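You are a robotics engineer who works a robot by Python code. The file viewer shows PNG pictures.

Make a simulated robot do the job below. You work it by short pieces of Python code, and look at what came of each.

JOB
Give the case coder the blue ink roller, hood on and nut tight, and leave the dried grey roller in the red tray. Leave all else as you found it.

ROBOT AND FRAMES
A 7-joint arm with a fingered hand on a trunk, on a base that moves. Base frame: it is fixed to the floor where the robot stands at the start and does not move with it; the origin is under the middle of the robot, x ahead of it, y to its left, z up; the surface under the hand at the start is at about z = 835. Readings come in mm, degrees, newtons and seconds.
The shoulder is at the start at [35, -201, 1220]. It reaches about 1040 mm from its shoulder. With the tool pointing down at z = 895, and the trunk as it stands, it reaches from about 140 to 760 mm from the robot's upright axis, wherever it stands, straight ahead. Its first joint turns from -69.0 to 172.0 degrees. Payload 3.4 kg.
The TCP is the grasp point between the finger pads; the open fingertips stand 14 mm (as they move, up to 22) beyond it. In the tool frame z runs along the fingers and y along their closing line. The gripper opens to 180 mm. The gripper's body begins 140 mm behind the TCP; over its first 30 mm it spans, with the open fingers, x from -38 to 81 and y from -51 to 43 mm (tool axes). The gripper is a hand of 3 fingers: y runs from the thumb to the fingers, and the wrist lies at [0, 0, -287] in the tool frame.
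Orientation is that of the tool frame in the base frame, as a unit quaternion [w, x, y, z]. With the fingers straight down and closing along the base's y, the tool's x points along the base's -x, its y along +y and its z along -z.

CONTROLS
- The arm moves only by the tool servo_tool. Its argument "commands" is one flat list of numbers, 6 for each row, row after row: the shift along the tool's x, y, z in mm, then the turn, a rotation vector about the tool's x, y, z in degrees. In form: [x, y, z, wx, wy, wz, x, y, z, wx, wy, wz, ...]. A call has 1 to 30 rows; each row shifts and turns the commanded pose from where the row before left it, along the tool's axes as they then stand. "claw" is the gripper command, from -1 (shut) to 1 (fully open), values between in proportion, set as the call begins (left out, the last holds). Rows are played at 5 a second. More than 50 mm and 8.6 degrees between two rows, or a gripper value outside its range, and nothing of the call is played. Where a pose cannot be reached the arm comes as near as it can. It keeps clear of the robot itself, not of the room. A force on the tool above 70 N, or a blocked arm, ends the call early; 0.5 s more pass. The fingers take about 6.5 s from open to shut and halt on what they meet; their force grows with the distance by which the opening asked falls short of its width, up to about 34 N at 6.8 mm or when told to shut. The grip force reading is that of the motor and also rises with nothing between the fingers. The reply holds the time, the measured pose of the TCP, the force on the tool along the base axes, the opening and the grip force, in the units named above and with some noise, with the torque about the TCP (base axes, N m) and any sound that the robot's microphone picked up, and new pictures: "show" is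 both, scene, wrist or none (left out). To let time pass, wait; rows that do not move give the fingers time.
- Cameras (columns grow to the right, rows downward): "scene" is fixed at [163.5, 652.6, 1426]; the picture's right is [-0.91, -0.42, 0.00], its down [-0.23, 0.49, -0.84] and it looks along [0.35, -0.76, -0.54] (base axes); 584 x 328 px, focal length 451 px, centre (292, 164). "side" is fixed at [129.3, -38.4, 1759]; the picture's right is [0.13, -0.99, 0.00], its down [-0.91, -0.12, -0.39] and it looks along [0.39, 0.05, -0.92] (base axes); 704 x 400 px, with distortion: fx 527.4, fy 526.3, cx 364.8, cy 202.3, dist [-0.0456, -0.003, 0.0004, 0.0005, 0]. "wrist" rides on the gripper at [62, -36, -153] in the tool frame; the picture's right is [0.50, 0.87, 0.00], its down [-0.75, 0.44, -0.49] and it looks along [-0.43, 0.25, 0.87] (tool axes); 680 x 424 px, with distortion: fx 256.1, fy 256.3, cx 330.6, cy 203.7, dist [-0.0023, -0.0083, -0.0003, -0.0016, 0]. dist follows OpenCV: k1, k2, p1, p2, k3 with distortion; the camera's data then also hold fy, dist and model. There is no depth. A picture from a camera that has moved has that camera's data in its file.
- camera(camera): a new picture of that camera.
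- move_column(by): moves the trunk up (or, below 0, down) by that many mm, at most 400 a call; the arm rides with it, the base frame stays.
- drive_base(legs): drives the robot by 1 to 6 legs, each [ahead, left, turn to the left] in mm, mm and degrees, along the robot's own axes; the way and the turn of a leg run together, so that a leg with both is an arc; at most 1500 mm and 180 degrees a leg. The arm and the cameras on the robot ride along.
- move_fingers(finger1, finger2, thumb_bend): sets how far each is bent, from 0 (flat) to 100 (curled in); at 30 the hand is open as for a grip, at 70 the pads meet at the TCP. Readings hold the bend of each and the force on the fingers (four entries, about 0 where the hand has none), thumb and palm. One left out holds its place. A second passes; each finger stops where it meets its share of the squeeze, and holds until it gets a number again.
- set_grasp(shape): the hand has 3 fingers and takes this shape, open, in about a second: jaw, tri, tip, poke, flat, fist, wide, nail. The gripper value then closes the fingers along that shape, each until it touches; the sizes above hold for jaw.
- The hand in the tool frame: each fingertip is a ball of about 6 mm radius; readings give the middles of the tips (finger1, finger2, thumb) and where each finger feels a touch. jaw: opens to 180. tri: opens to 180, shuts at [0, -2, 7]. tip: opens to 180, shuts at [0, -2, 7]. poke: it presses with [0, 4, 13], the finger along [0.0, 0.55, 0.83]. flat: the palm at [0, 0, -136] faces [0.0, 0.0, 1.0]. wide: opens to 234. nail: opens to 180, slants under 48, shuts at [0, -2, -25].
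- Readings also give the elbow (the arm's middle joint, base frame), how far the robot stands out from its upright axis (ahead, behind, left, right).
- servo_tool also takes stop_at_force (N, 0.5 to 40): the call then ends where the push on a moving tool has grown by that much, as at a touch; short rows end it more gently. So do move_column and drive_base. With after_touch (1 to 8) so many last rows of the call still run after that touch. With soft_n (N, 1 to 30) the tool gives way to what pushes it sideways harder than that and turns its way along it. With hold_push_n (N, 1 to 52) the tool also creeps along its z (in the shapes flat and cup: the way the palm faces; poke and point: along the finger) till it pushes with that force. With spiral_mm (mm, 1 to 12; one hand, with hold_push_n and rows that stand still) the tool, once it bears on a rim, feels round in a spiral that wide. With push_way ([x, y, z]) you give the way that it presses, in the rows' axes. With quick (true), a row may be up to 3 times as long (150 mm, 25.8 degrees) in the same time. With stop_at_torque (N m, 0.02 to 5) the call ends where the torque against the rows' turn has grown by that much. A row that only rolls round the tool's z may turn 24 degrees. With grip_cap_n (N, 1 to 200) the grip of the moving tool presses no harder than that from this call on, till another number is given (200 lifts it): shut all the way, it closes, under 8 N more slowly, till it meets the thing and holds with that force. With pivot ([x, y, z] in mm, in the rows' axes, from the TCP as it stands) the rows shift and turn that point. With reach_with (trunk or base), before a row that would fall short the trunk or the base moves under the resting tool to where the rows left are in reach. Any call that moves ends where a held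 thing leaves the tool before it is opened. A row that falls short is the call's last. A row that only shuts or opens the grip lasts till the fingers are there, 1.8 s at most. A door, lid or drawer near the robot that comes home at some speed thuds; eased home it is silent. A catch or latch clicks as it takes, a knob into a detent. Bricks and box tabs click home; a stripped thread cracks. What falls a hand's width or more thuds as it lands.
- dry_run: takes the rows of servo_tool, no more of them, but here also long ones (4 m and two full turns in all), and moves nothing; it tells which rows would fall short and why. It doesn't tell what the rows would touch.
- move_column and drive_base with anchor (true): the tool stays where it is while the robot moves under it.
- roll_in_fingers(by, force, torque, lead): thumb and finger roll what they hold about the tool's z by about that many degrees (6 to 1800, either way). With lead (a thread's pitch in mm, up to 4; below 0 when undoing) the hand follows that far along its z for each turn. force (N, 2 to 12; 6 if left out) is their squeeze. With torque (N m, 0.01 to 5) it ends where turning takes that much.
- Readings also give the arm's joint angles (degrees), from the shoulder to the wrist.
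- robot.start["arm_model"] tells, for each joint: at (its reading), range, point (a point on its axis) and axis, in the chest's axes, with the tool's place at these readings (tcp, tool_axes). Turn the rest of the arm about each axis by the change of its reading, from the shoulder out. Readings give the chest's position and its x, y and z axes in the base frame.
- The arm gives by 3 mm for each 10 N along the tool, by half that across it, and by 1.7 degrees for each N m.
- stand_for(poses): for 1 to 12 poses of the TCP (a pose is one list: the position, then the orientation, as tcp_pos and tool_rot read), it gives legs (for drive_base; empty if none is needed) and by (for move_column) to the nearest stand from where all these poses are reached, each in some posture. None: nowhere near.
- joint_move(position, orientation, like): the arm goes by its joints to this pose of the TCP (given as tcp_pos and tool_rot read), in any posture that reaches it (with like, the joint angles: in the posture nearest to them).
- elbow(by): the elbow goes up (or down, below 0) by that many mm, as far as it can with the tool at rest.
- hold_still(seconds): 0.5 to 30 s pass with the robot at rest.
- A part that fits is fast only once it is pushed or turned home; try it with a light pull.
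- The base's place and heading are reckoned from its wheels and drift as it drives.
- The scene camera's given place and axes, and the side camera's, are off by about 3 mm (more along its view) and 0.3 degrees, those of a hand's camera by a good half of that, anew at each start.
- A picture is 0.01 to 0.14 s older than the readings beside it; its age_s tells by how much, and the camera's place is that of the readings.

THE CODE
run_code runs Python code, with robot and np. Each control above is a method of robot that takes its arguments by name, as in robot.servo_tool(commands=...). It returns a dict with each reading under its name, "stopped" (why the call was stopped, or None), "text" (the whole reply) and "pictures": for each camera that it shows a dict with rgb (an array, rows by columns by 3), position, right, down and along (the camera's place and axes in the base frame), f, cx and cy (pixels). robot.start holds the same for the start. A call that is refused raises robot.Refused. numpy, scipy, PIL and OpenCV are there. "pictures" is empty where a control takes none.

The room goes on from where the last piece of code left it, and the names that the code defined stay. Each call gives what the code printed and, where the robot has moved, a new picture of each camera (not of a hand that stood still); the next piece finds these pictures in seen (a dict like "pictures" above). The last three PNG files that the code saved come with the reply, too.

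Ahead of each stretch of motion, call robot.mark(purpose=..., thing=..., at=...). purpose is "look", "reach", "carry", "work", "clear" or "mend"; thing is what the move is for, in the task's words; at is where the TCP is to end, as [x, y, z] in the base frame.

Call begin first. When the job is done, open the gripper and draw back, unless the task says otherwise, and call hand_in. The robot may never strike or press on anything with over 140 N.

Request:
begin()

```text
The code runs in /workdir/runs/start0.
t: 0.0
tcp_pos: [577.2, -129.1, 943.6]
tool_rot: [0.0, 0.0, 1.0, 0.0]
ft_force: [0.1, -0.6, 0.3]
moment: [0.01, 0.0, -0.02]
gripper_width: 179.8
gripper_force: 0.1
shape: jaw
bend: [30.0, 30.0, 30.0]
finger forces: [0.1, 0.1, 0.0, 0.0, 0.0, 0.1]
fingertips: [[83.0, 48.1, 7.2], [-83.3, 48.2, 7.4], [0.1, -96.1, 7.0]]
joint angles: [67.4, 31.6, -55.0, 107.7, 73.7, -115.4, -24.4]
elbow: [349.8, -381.3, 1089.1]
trunk travel left (down, up): [-327.0, 215.0]
robot x, y, heading: [2.5, 1.0, -0.0]
stands out: [670.0, 256.0, 239.0, 465.0]
chest position: [18.4, -3.3, 1220.0]
chest axes: [[0.9985, 0.0002, -0.0542], [0.0, 1.0, 0.0036], [0.0542, -0.0036, 0.9985]]
at 0 s; pictures: scene, wrist, side
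```

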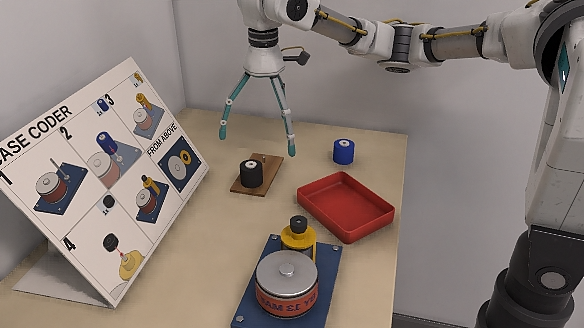

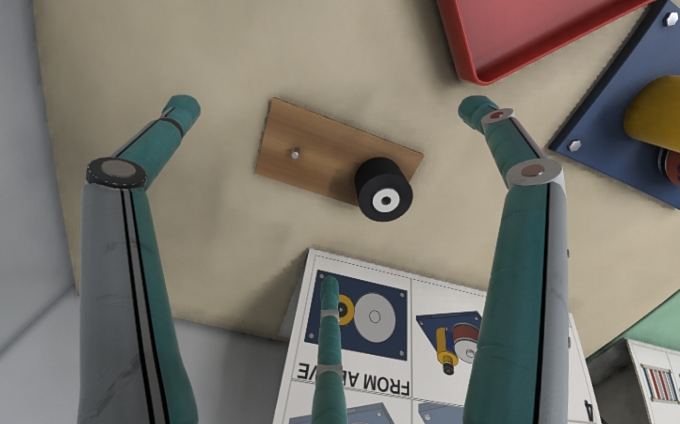

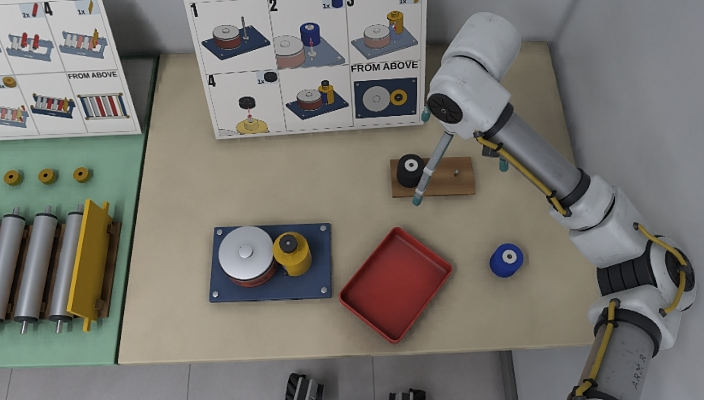

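```python
from PIL import Image
import cv2
S=robot.start
print(S.keys())
for k,p in S['pictures'].items():
    print(k,{a:(b if a!='rgb' else b.shape) for a,b in p.items()})
print(S['arm_model'])
def crop(p,box,s,name):
    im=Image.fromarray(p['rgb'] if isinstance(p,dict) else p).crop(box)
    im=im.resize((im.width*s,im.height*s),Image.LANCZOS); im.save(name)
P=S['pictures']
crop(P['scene'],(0,40,230,320),5,'a.png')
crop(P['side'],(180,0,440,150),5,'b.png')
crop(P['side'],(195,205,345,315),8,'c.png')
```

```text
dict_keys(['stopped', 'text', 't', 'tcp_pos', 'tool_rot', 'ft_force', 'moment', 'gripper_width', 'gripper_force', 'shape', 'bend', 'finger forces', 'fingertips', 'joint angles', 'elbow', 'trunk travel left (down, up)', 'robot x, y, heading', 'stands out', 'chest position', 'chest axes', 'pictures', 'arm_model'])
scene {'position': array([ 163.5,  652.6, 1426. ]), 'right': array([-0.9094, -0.416 ,  0.    ]), 'down': array([-0.2263,  0.4948, -0.839 ]), 'along': array([ 0.349 , -0.763 , -0.5441]), 'f': 450.6, 'cx': 292.0, 'cy': 164.0, 'age_s': 0.118, 'rgb': (328, 584, 3)}
wrist {'position': array([ 514.7, -164.5, 1096.9]), 'right': array([-4.996e-01,  8.662e-01,  3.000e-04]), 'down': array([0.754 , 0.4346, 0.4925]), 'along': array([ 0.4266,  0.2463, -0.8703]), 'f': 256.1, 'cx': 330.6, 'cy': 203.7, 'fy': 256.3, 'dist': array([-0.0023, -0.0083, -0.0003, -0.0016,  0.    ]), 'model': 'radial', 'age_s': 0.119, 'rgb': (424, 680, 3)}
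side {'position': array([ 129.3,  -38.4, 1759. ]), 'right': array([ 0.1307, -0.9914,  0.    ]), 'down': array([-0.9112, -0.1201, -0.3942]), 'along': array([ 0.3908,  0.0515, -0.919 ]), 'f': 527.4, 'cx': 364.8, 'cy': 202.3, 'fy': 526.3, 'dist': array([-0.0456, -0.003 ,  0.0004,  0.0005,  0.    ]), 'model': 'radial', 'age_s': 0.126, 'rgb': (400, 704, 3)}
{'at': [67.35, 31.61, -55.05, 107.67, 73.74, -115.4, -24.4], 'range': [[-66.0, 170.0], [-23.0, 147.0], [-147.0, 147.0], [2.0, 144.0], [-164.0, 164.0], [-115.0, 115.0], [-172.0, 172.0]], 'point': [[15.7, -121.7, 0.9], [15.7, -196.6, 1.1], [106.6, -257.3, -36.2], [338.4, -376.3, -111.6], [408.0, -291.7, -67.5], [552.4, -119.7, 43.3], [555.5, -120.0, -11.6]], 'axis': [[-0.0002, -1.0, 0.0036], [-0.3819, -0.0032, -0.9242], [0.787, -0.5254, -0.3234], [0.0354, -0.4848, 0.8739], [0.348, 0.8257, 0.4439], [0.9093, -0.4126, 0.0547], [0.057, -0.0067, -0.9983]], 'slides': [False, False, False, False, False, False, False], 'tcp': [568.8, -121.6, -243.4], 'tool_axes': [[-0.9984, -0.0006, -0.057], [-0.0002, 1.0, -0.0067], [0.057, -0.0067, -0.9983]]}
at 0 s; pictures: a.png, b.png, c.png
```

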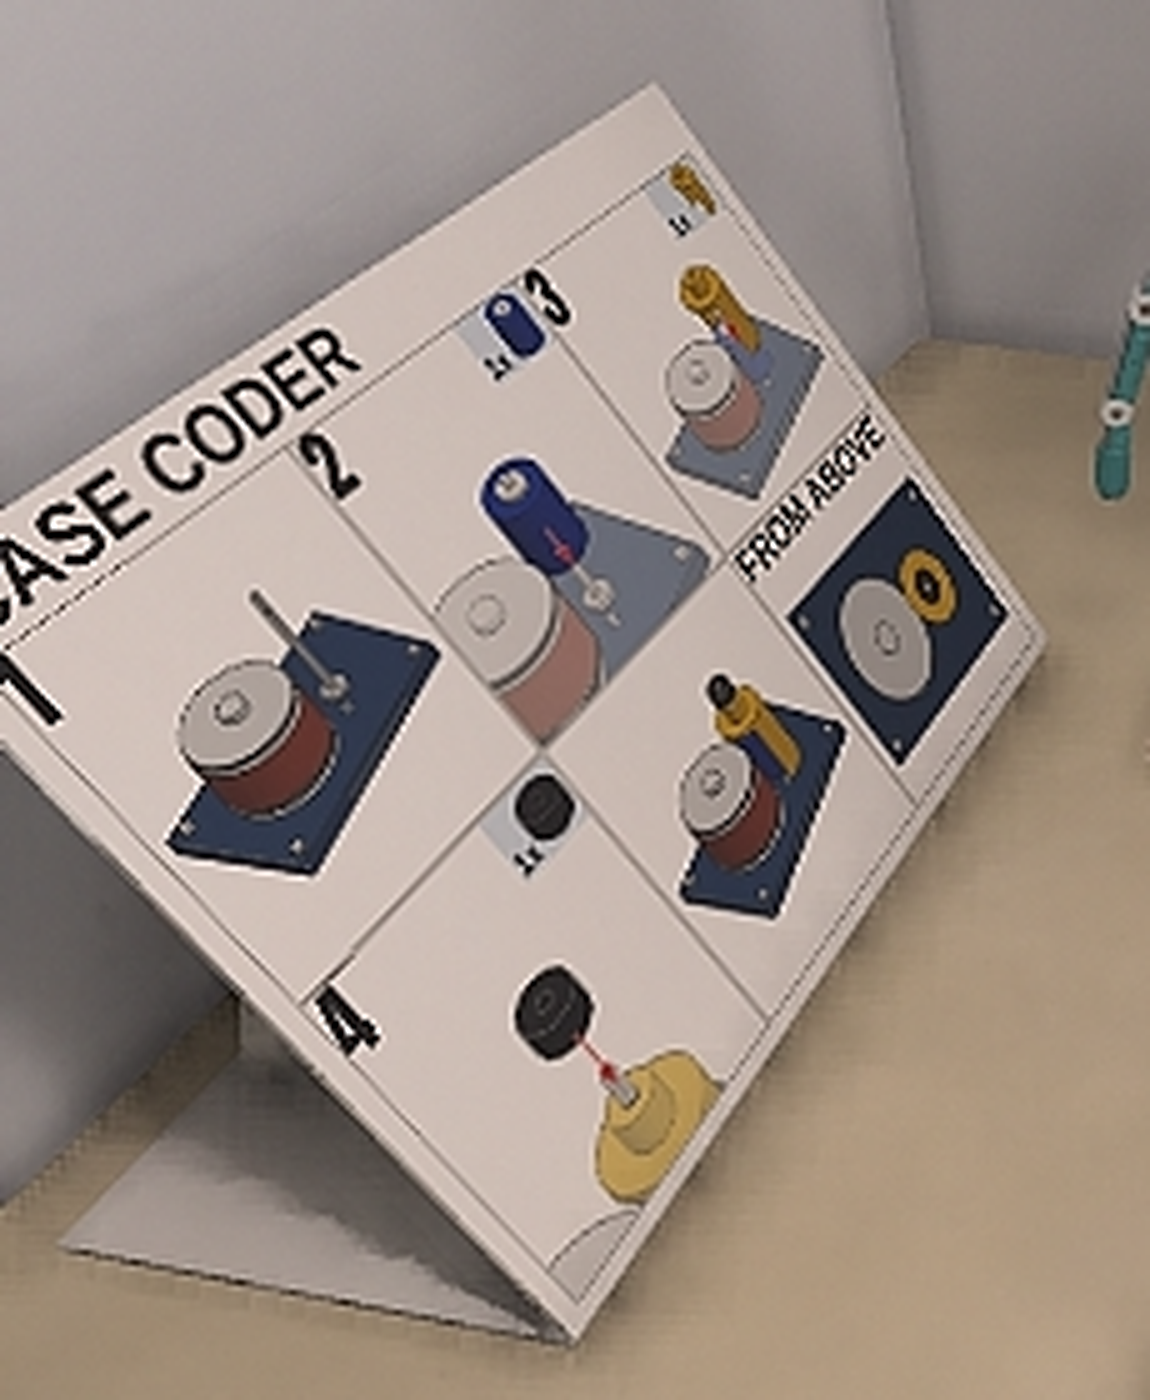

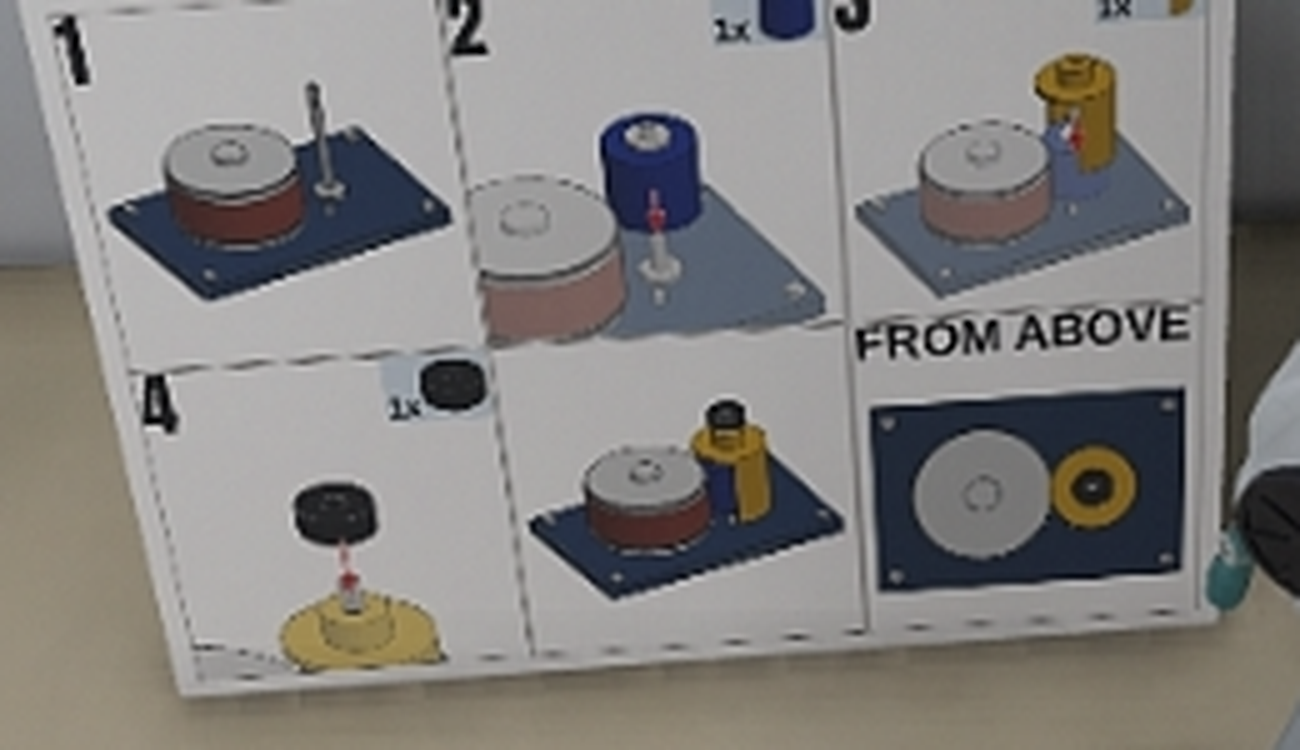

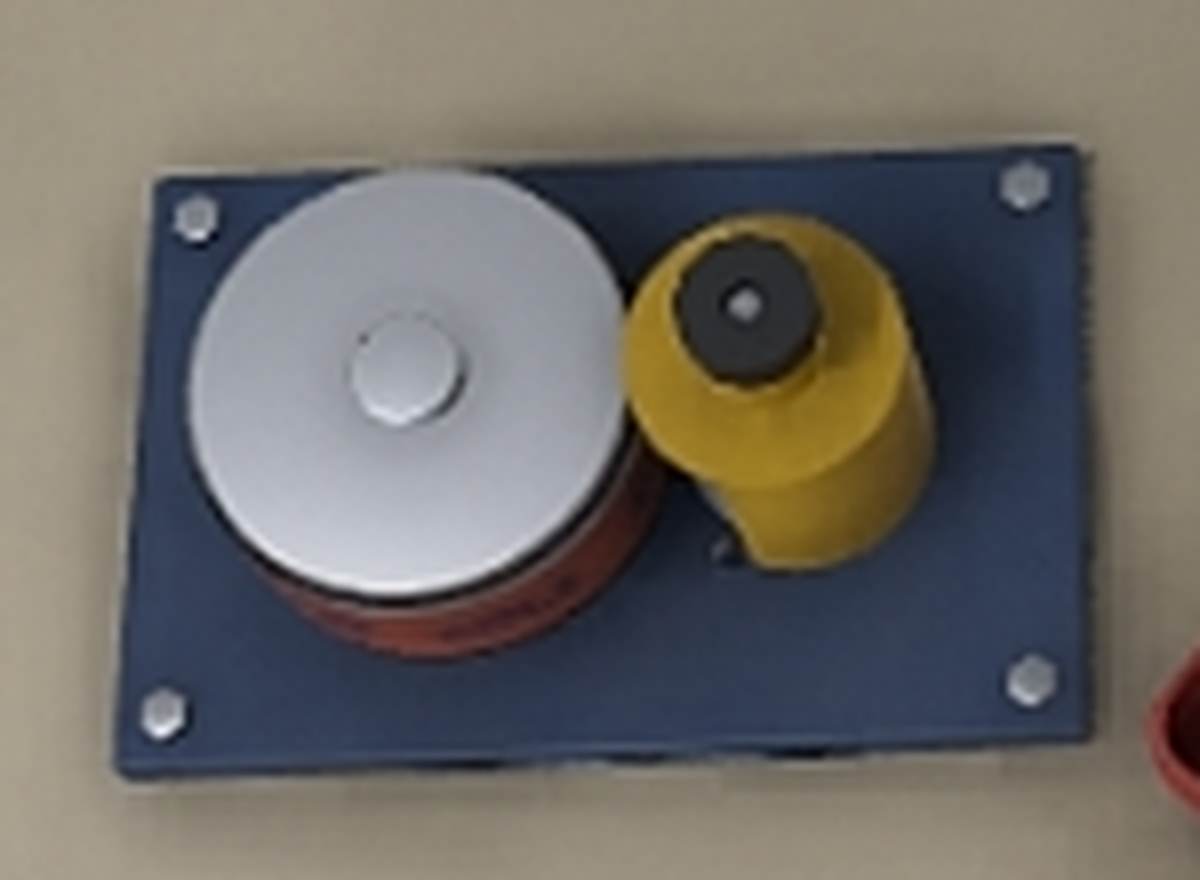

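```python
def avg(cam,n=8):
    L=[]
    for i in range(n):
        r=robot.camera(camera=cam); p=r['pictures'][cam]; L.append(p['rgb'].astype(float))
    p=dict(p); p['rgb']=np.clip(np.mean(L,0)+.5,0,255).astype(np.uint8); p['t']=r.get('t')
    return p
A={c:avg(c,5) for c in ['scene','side','wrist']}
print([A[c]['t'] for c in A])
for c in A: print(A[c]['position'],A[c]['along'])
crop(A['scene'],(220,200,360,328),9,'a.png')
crop(A['scene'],(220,125,410,250),7,'b.png')
crop(A['side'],(330,140,540,350),6,'c.png')
```

```text
[None, None, None]
[ 163.5  652.6 1426. ] [ 0.349  -0.763  -0.5441]
[ 129.3  -38.4 1759. ] [ 0.3908  0.0515 -0.919 ]
[ 514.7 -164.5 1096.9] [ 0.4266  0.2463 -0.8703]
at 0 s; pictures: a.png, b.png, c.png
```

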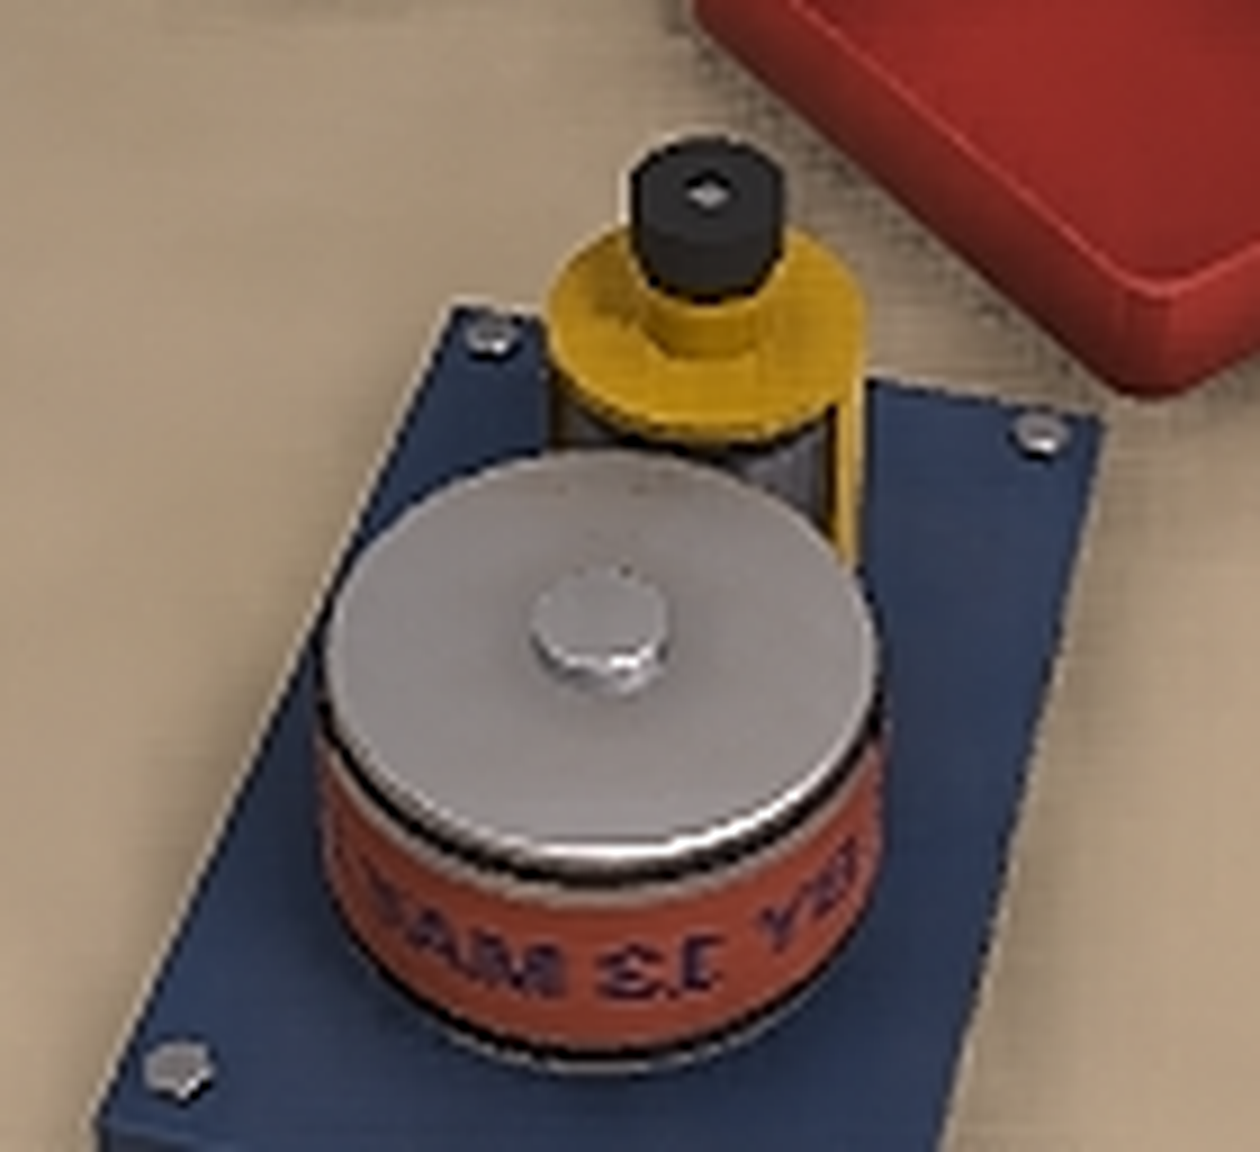

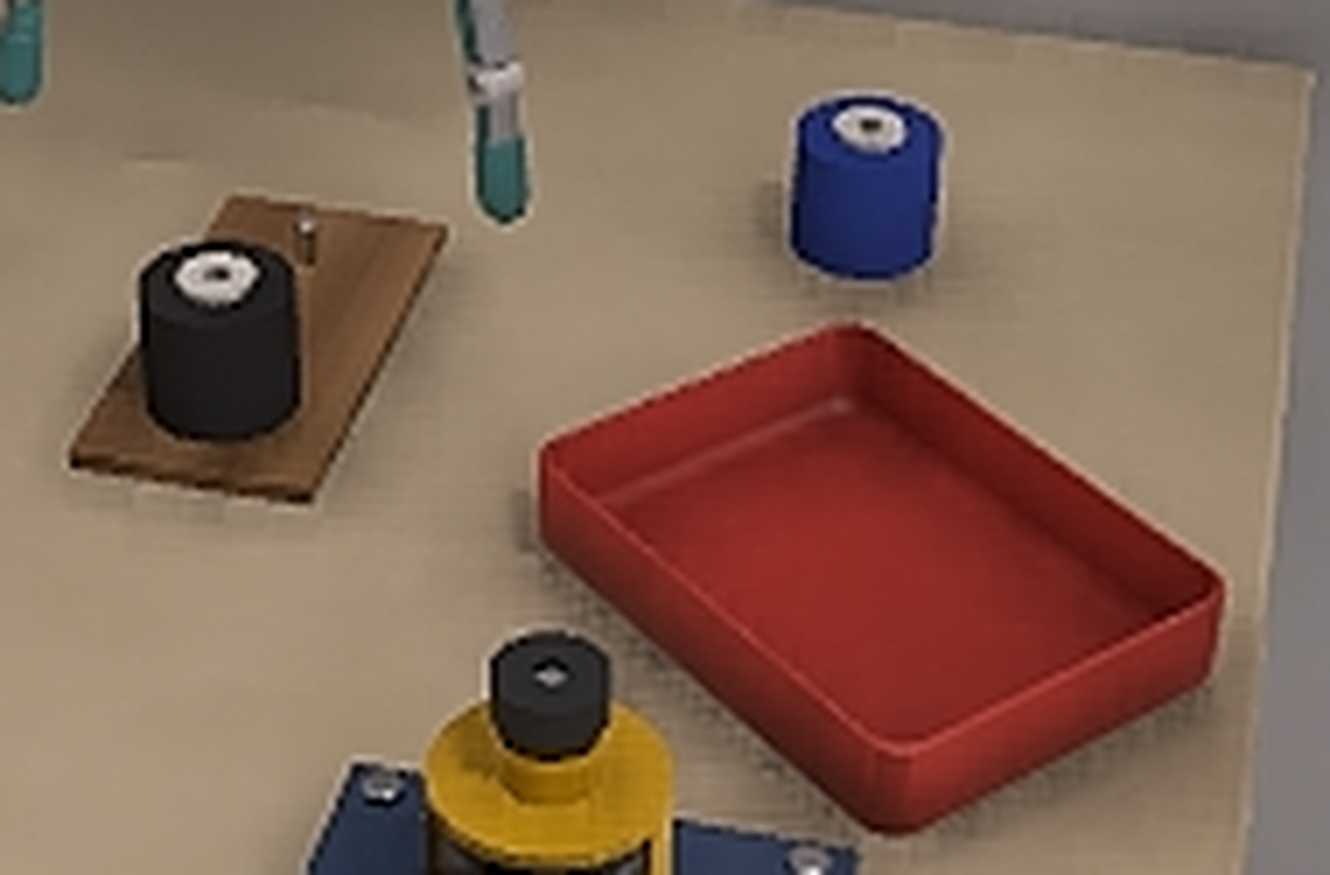

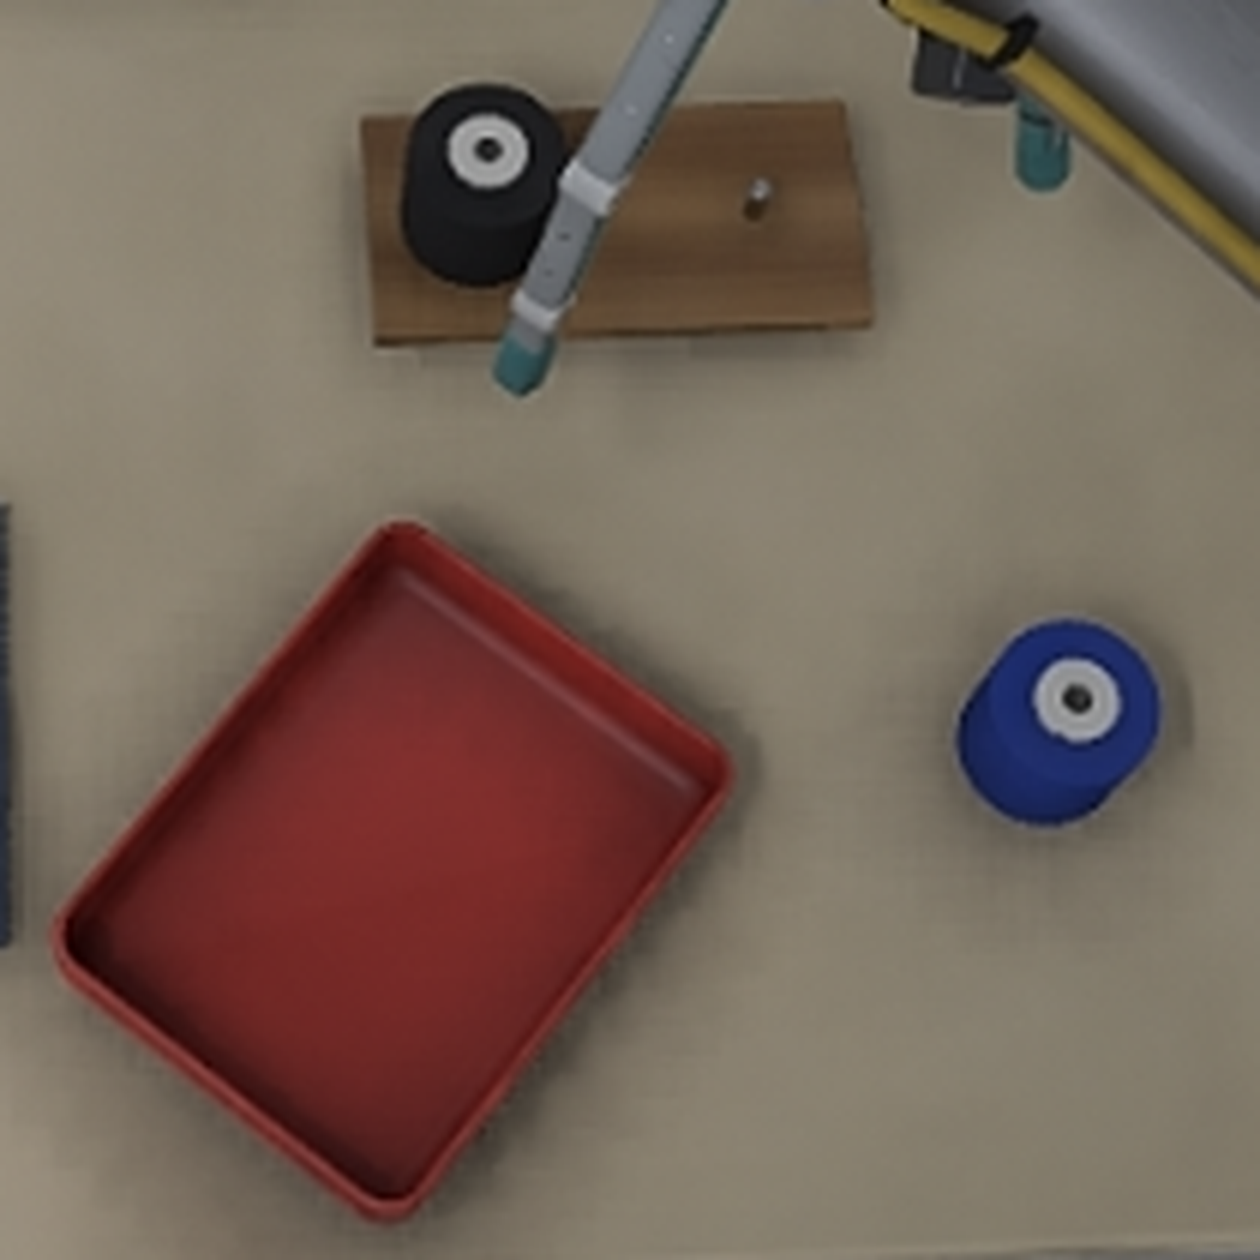

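```python
np.set_printoptions(precision=2,suppress=True)
def Kof(p): return np.array([[p['f'],0,p['cx']],[0,p.get('fy',p['f']),p['cy']],[0,0,1.]])
def Rof(p): return np.array([p['right'],p['down'],p['along']],float)
def ray(p,uv):
    d=np.array(p.get('dist',np.zeros(5)),float)
    n=cv2.undistortPoints(np.array([[uv]],float),Kof(p),d)[0,0]
    v=Rof(p).T@np.array([n[0],n[1],1]); return np.array(p['position'],float),v/np.linalg.norm(v)
def proj(p,X):
    X=np.atleast_2d(np.array(X,float)); Xc=(X-p['position'])@Rof(p).T
    d=np.array(p.get('dist',np.zeros(5)),float)
    return cv2.projectPoints(Xc,np.zeros(3),np.zeros(3),Kof(p),d)[0][:,0]
def onz(p,uv,z):
    o,v=ray(p,uv); return o+v*(z-o[2])/v[2]
def tri(*obs):
    M=np.zeros((3,3));b=np.zeros(3);rs=[ray(p,uv) for p,uv in obs]
    for o,v in rs:
        Q=np.eye(3)-np.outer(v,v);M+=Q;b+=Q@o
    X=np.linalg.solve(M,b)
    return X,[round(float(np.linalg.norm(np.cross(X-o,v))),2) for o,v in rs]
sc,sd,wr=A['scene'],A['side'],A['wrist']
a=lambda x,y:(220+x/9,200+y/9); b=lambda x,y:(220+x/7,125+y/7)
c0=lambda x,y:(195+x/8,205+y/8); c=lambda x,y:(330+x/6,140+y/6)
pts={'nut':(a(708,188),c0(745,302)),'drum knob':(a(600,620),c0(404,368)),
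'bolt1':(a(490,333),c0(1025,185)),'bolt2':(a(1041,431),c0(1031,678)),'bolt3':(a(177,1065),c0(196,217)),
'blue':(b(870,125),c(1077,699)),'black':(b(217,273),c(488,149)),'peg':(b(307,225),c(762,188)),
'board1':(b(72,457),c(362,120)),'board2':(b(312,493),c(375,340)),'board3':(b(447,229),c(873,322)),'board4':(b(230,197),c(843,102)),
'tray1':(b(541,450),c(402,522)),'tray2':(b(850,322),c(733,768)),'tray3':(b(1224,585),c(388,1212)),'tray4':(b(895,753),c(55,935))}
for k,(u,v) in pts.items(): print(k,*tri((sc,u),(sd,v)))
crop(wr,(240,80,440,240),6,'a.png')
crop(wr,(520,0,680,220),5,'b.png')
crop(wr,(280,240,500,424),6,'c.png')
```

```text
nut [391.78 123.15 938.63] [1.73, 1.73]
drum knob [378.42 199.21 904.26] [1.65, 1.65]
bolt1 [458.72  82.81 844.32] [2.04, 2.04]
bolt2 [343.49  62.56 844.75] [1.5, 1.5]
bolt3 [425.19 271.69 844.84] [1.75, 1.75]
blue [ 437.1  -253.08  877.68] [2.22, 2.22]
black [588.81 -64.95 886.98] [1.96, 1.96]
peg [ 605.81 -154.99  849.17] [1.62, 1.62]
board1 [622.16 -24.38 832.64] [1.58, 1.58]
board2 [543.08 -37.41 834.18] [1.75, 1.75]
board3 [ 571.34 -195.45  833.13] [2.22, 2.22]
board4 [ 650.43 -181.59  833.63] [2.55, 2.55]
tray1 [471.73 -52.2  862.56] [1.9, 1.9]
tray2 [ 408.87 -156.75  862.38] [2.98, 2.98]
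tray3 [267.53 -70.43 865.26] [2.37, 2.37]
tray4 [331.75  32.73 862.56] [0.99, 0.99]
at 0 s; pictures: a.png, b.png, c.png
```

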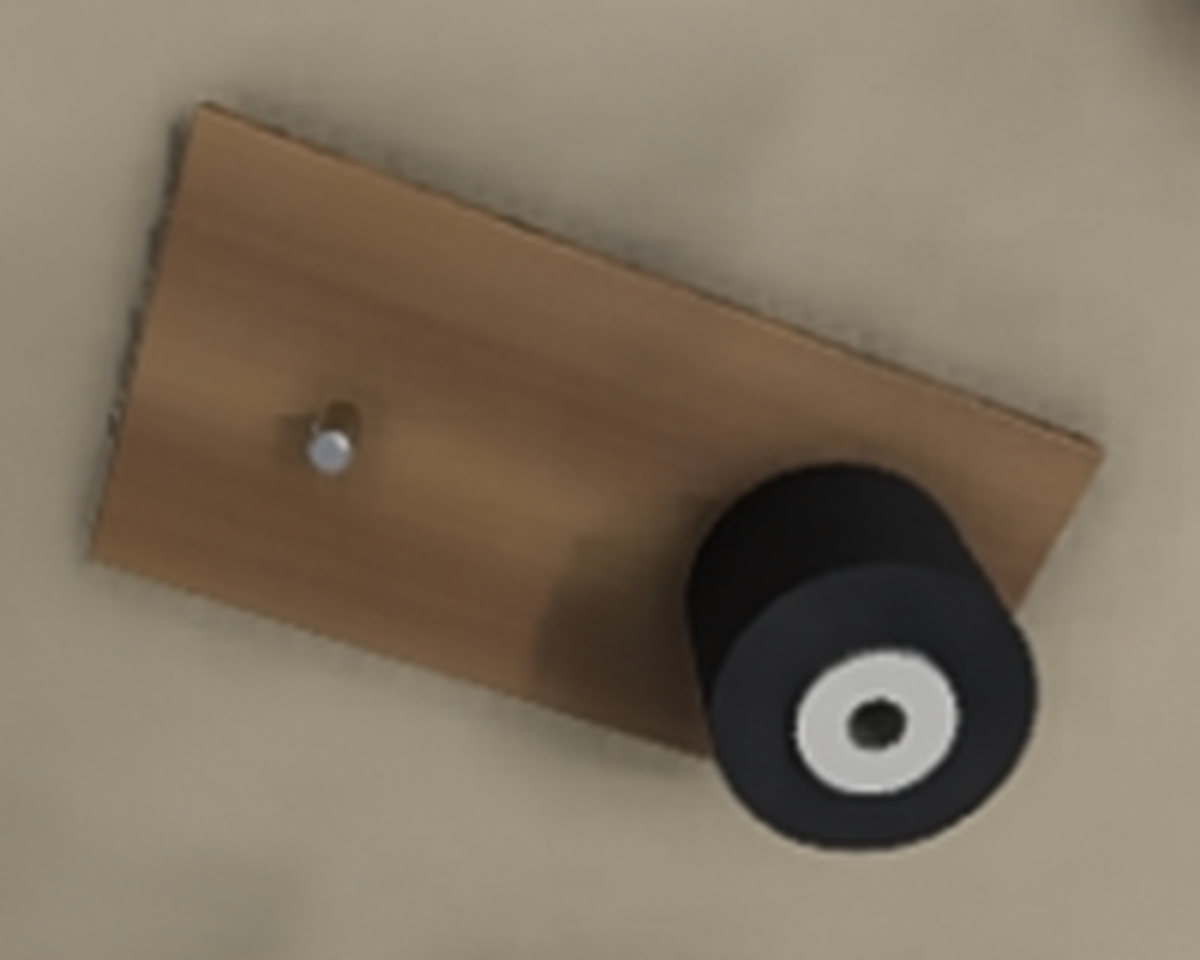

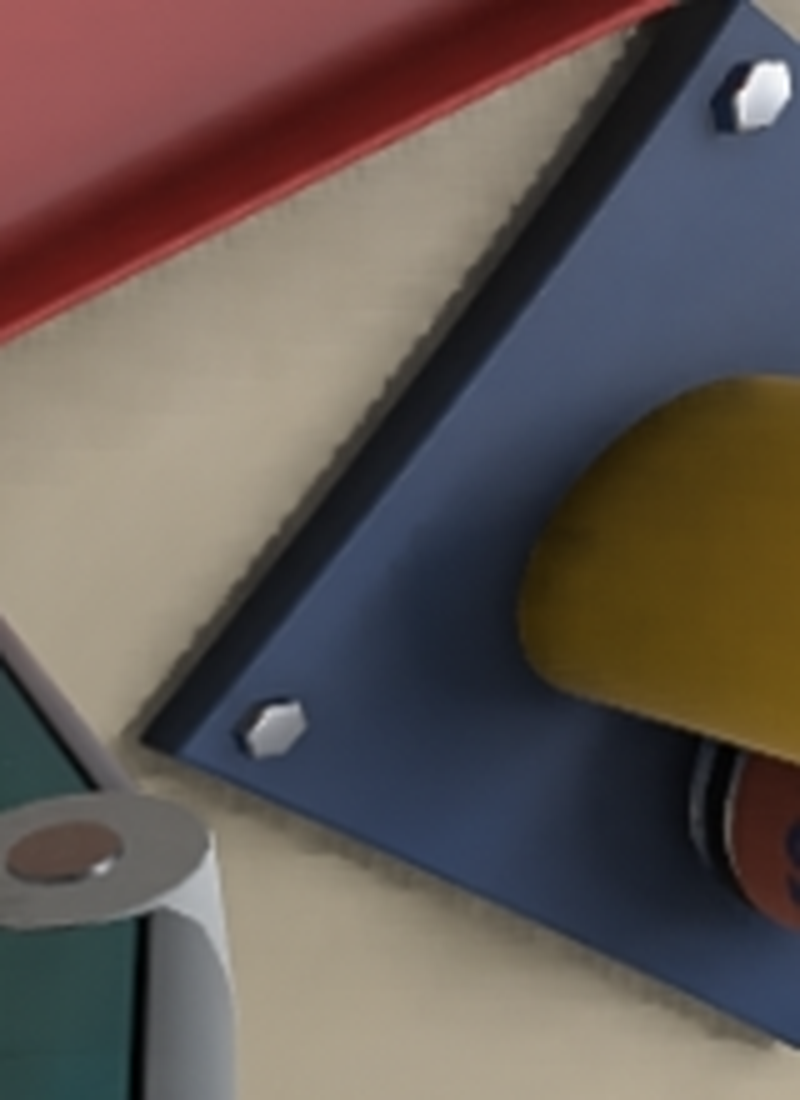

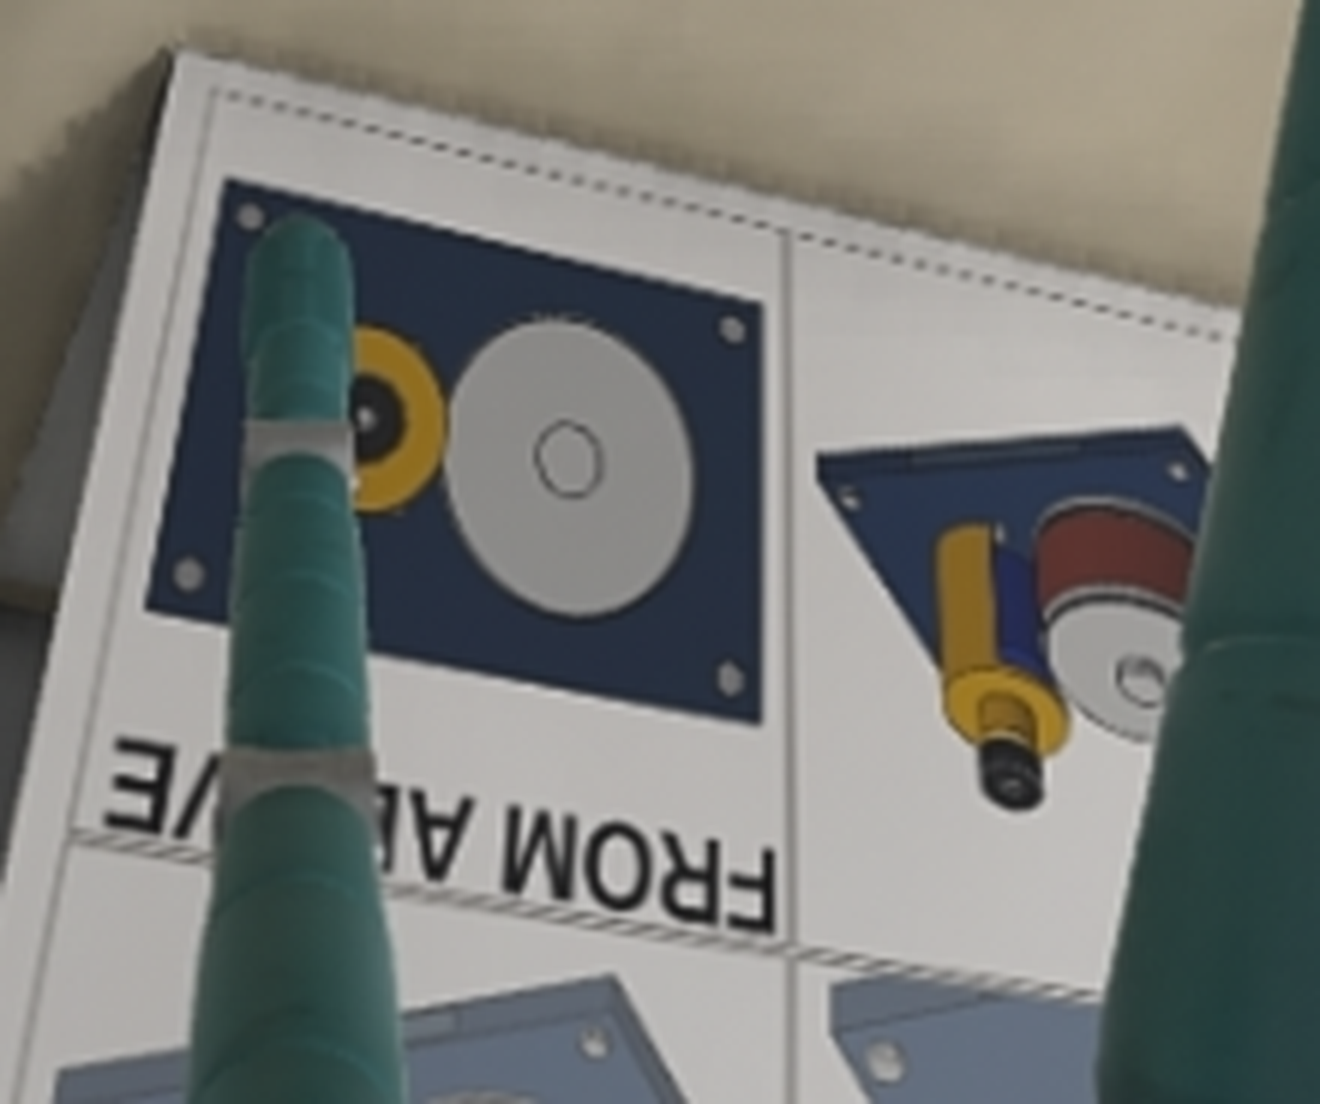

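```python
wa=lambda x,y:(240+x/6,80+y/6); wb=lambda x,y:(520+x/5,y/5)
wp={'black':wa(877,723),'peg':wa(330,451),'board2':wa(1104,452),'board3':wa(201,106),'board4':wa(92,560),'bolt1':wb(274,729),'bolt2':wb(762,94)}
for k,w in wp.items():
    u,v=pts[k]
    print(k,'all',*tri((sc,u),(sd,v),(wr,w)),'sc+wr',*tri((sc,u),(wr,w)),'sd+wr',*tri((sd,v),(wr,w)))
from scipy.spatial.transform import Rotation as Rot
def Rq(q): return Rot.from_quat([q[1],q[2],q[3],q[0]]).as_matrix()
def qR(R):
    q=Rot.from_matrix(R).as_quat(); return [float(q[3]),float(q[0]),float(q[1]),float(q[2])]
tips=np.array(S['tcp_pos'])+np.array(S['fingertips'])@Rq(S['tool_rot']).T
print(tips)
for p in (sc,sd,wr): print(proj(p,tips))
def size(p,X,px): return px*((np.array(X)-p['position'])@p['along'])/p['f']
print('nut',size(sd,[392,123,938],148/8),size(sc,[392,123,938],157/9))
print('hood',size(sd,[392,123,908],286/8),size(sc,[392,123,908],318/9),'neck',size(sc,[392,123,915],122/9))
print('blue',size(sd,[437,-253,878],168/6),size(sc,[437,-253,878],149/7))
print('drum',size(sd,[378,199,898],440/8))
def overlay(p,box,s,name,circles=[],points=[]):
    from PIL import ImageDraw
    im=Image.fromarray(p['rgb']).crop(box); im=im.resize((im.width*s,im.height*s),Image.LANCZOS)
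    d=ImageDraw.Draw(im); t=np.linspace(0,2*np.pi,73)
    for C,r in circles:
        U=(proj(p,np.array(C)+np.c_[r*np.cos(t),r*np.sin(t),0*t])-box[:2])*s
        for u in U: d.ellipse([u[0]-1,u[1]-1,u[0]+1,u[1]+1],fill=(0,255,0))
    for X in points:
        u=(proj(p,X)[0]-box[:2])*s; d.line([u[0]-8,u[1],u[0]+8,u[1]],fill=(255,0,255)); d.line([u[0],u[1]-8,u[0],u[1]+8],fill=(255,0,255))
    im.save(name)
overlay(sc,(200,100,320,180),9,'a.png',points=tips)
overlay(sd,(400,95,530,220),8,'b.png',points=tips)
overlay(wr,(140,70,540,330),3,'c.png',points=tips)
```

```text
black all [587.87 -63.67 888.69] [1.86, 2.46, 0.99] sc+wr [588.57 -62.54 889.23] [0.71, 0.71] sd+wr [585.57 -64.76 891.8 ] [1.35, 1.35]
peg all [ 605.23 -154.02  850.08] [1.58, 1.86, 0.73] sc+wr [ 605.63 -153.14  850.89] [0.71, 0.71] sd+wr [ 603.55 -154.12  851.97] [1.15, 1.15]
board2 all [542.04 -35.87 836.45] [1.68, 2.49, 1.23] sc+wr [542.61 -34.57 837.1 ] [0.57, 0.57] sd+wr [540.58 -36.84 838.9 ] [1.6, 1.6]
board3 all [ 570.83 -195.34  833.38] [2.57, 1.88, 0.7] sc+wr [ 571.47 -194.85  834.33] [1.6, 1.6] sd+wr [ 571.11 -196.23  828.56] [0.19, 0.19]
board4 all [ 650.82 -181.49  833.82] [2.1, 2.99, 0.89] sc+wr [ 652.08 -181.18  834.57] [0.6, 0.6] sd+wr [ 653.65 -182.43  826.43] [1.91, 1.91]
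bolt1 all [457.28  84.1  847.4 ] [2.48, 2.6, 1.31] sc+wr [457.77  85.72 848.03] [1.32, 1.32] sd+wr [455.97  82.56 849.38] [1.34, 1.34]
bolt2 all [342.26  63.82 848.16] [2.41, 2.04, 1.52] sc+wr [342.53  65.26 848.69] [1.6, 1.6] sd+wr [341.41  62.59 850.07] [1.0, 1.0]
[[ 494.2  -81.   936.4]
 [ 660.5  -80.9  936.2]
 [ 577.1 -225.2  936.6]]
[[294.12 151.06]
 [225.81 134.94]
 [287.43 115.07]]
[[417.69 200.48]
 [425.89 117.85]
 [503.91 167.34]]
[[469.33 105.6 ]
 [330.02 280.92]
 [188.56 104.94]]
nut 30.35888094425484 29.010277580509936
hood 60.53532858361775 60.03962168959906 neck 22.919490259900382
blue 48.78159893818734 51.23456784604654
drum 93.9272626090254
at 0 s; pictures: a.png, b.png, c.png
```

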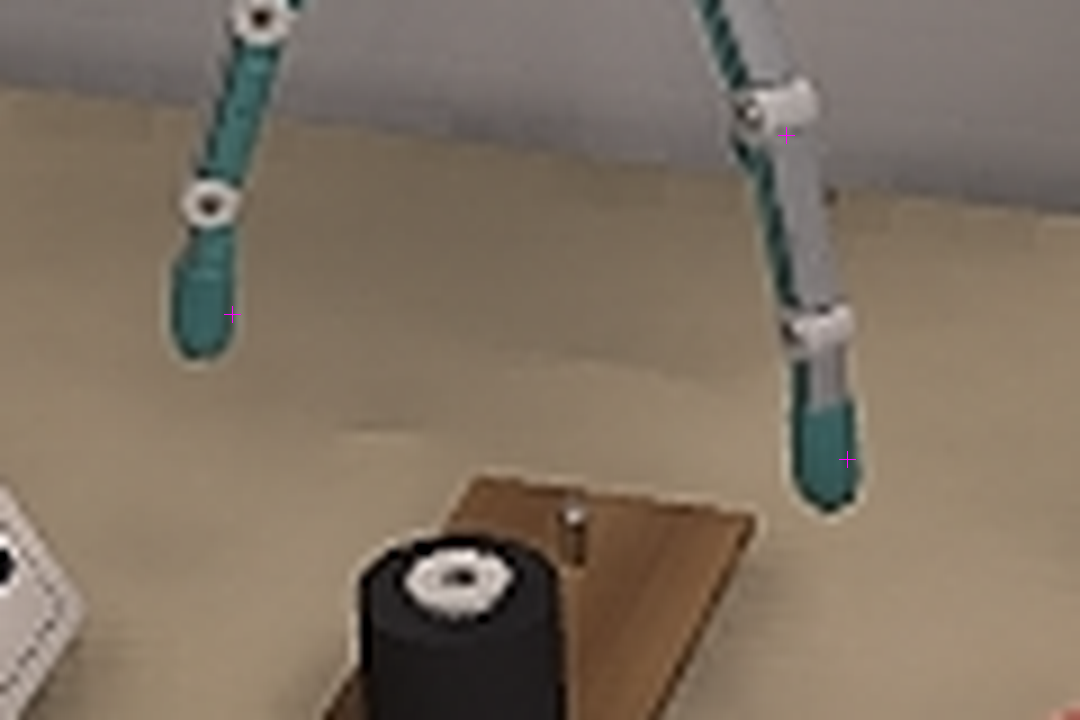

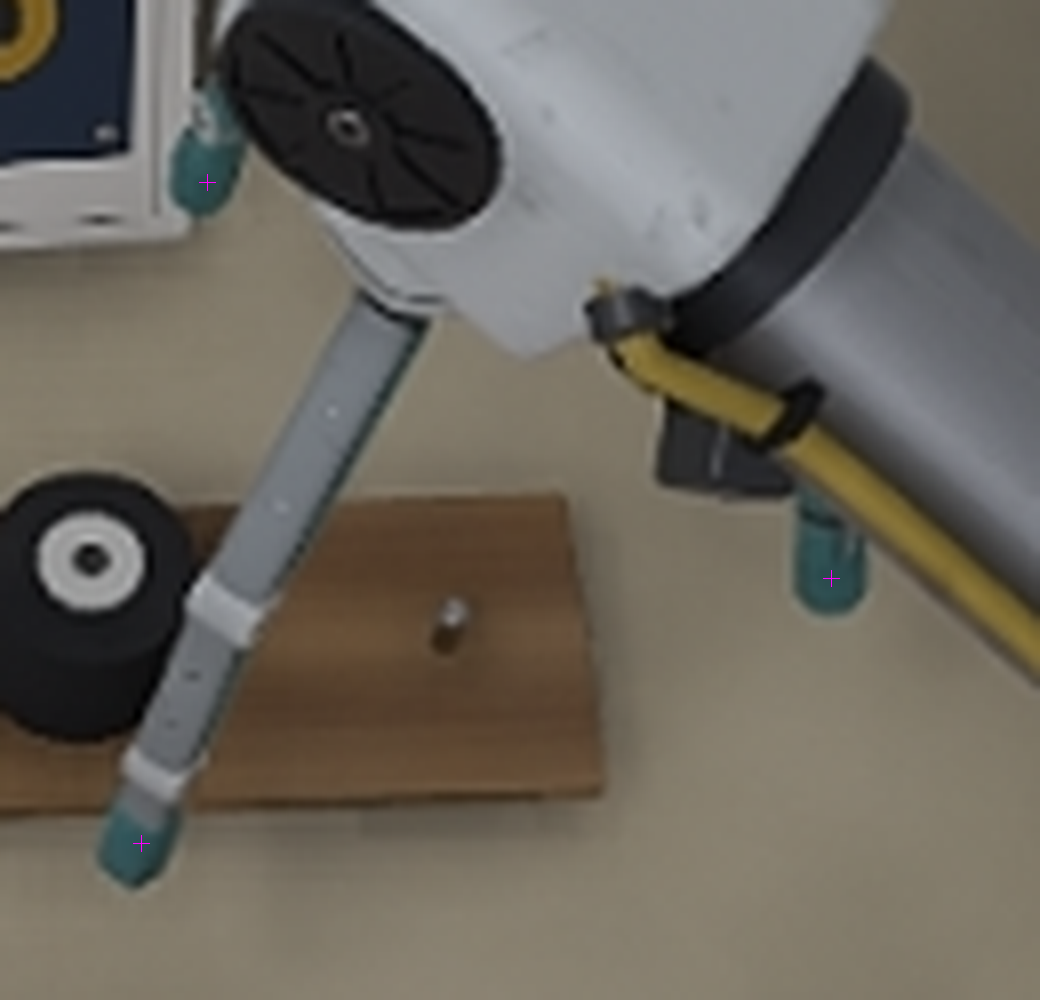

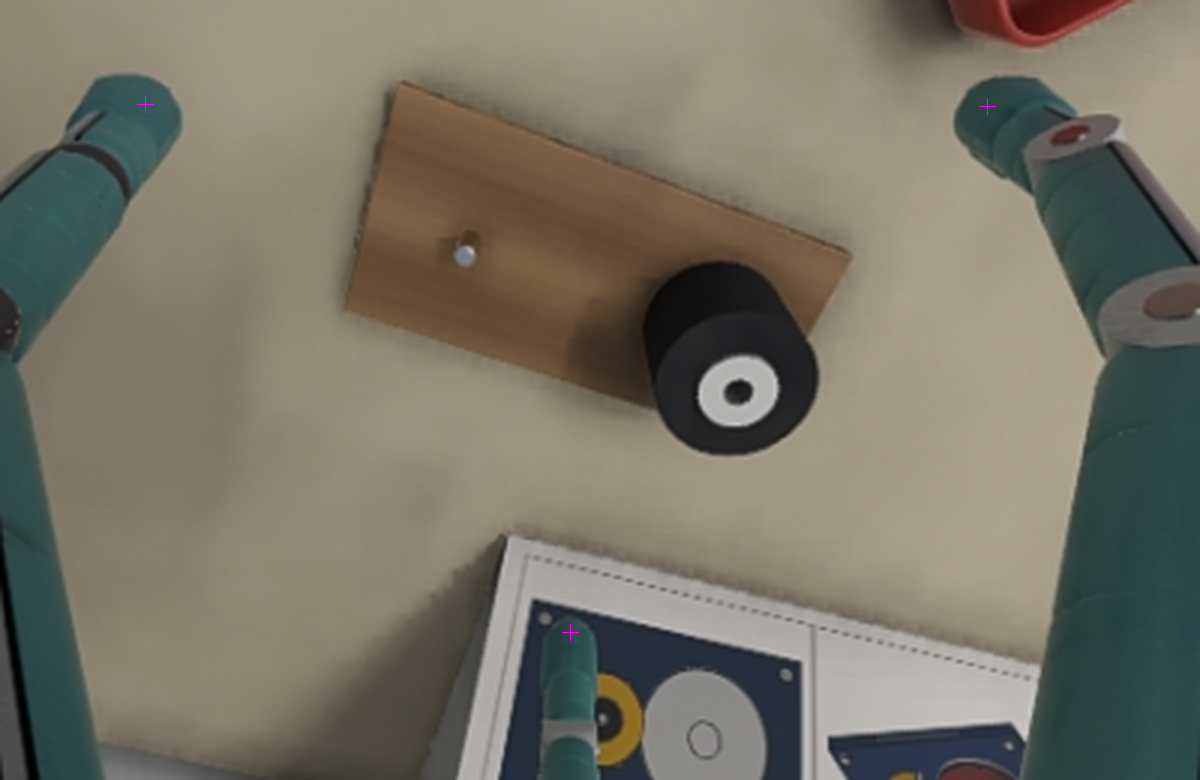

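```python
R0=np.diag([-1.,1,-1])
def Ryaw(y): return Rot.from_euler('z',y,degrees=True).as_matrix()@R0
last=S
def rows_from(p0,Ra,poses):
    out=[];p=np.array(p0,float);R=Ra
    for q,Rn in poses:
        out+=list(R.T@(np.array(q)-p))+list(Rot.from_matrix(R.T@Rn).as_rotvec(degrees=True)); p=np.array(q,float);R=Rn
    return [float(x) for x in out]
W=[([480,10,1000],5),([391,124,985],10),([391,124,935],10),([391,124,975],10),([520,60,960],10),([520,60,848],10),([520,60,960],10),([391,124,960],10),([391,124,1040],10),([540,150,1040],10),([540,150,905],10),([391,124,990],10),([391,124,885],10),([391,124,1000],10),([370,-60,950],10),([370,-60,870],10),([437,-253,930],10),([437,-253,870],10),([391,124,1010],10)]
r=robot.dry_run(commands=rows_from(S['tcp_pos'],Rq(S['tool_rot']),[(p,Ryaw(y)) for p,y in W]))
print(r['text'])
r=robot.stand_for(poses=[list(map(float,p))+qR(Ryaw(y)) for p,y in [W[i] for i in (2,5,8,9,10,12,15,17)]])
print(r['text'])
```

```text
every row is in reach
fingertips at the last pose, as now bent (base frame): [[300.0, 158.0, 1004.0], [463.0, 187.0, 1004.0], [407.0, 31.0, 1004.0]]
legs: [[75.0, 0.0, 0.0]]
by: 0.0
at 0 s; pictures: scene, wrist, side
```

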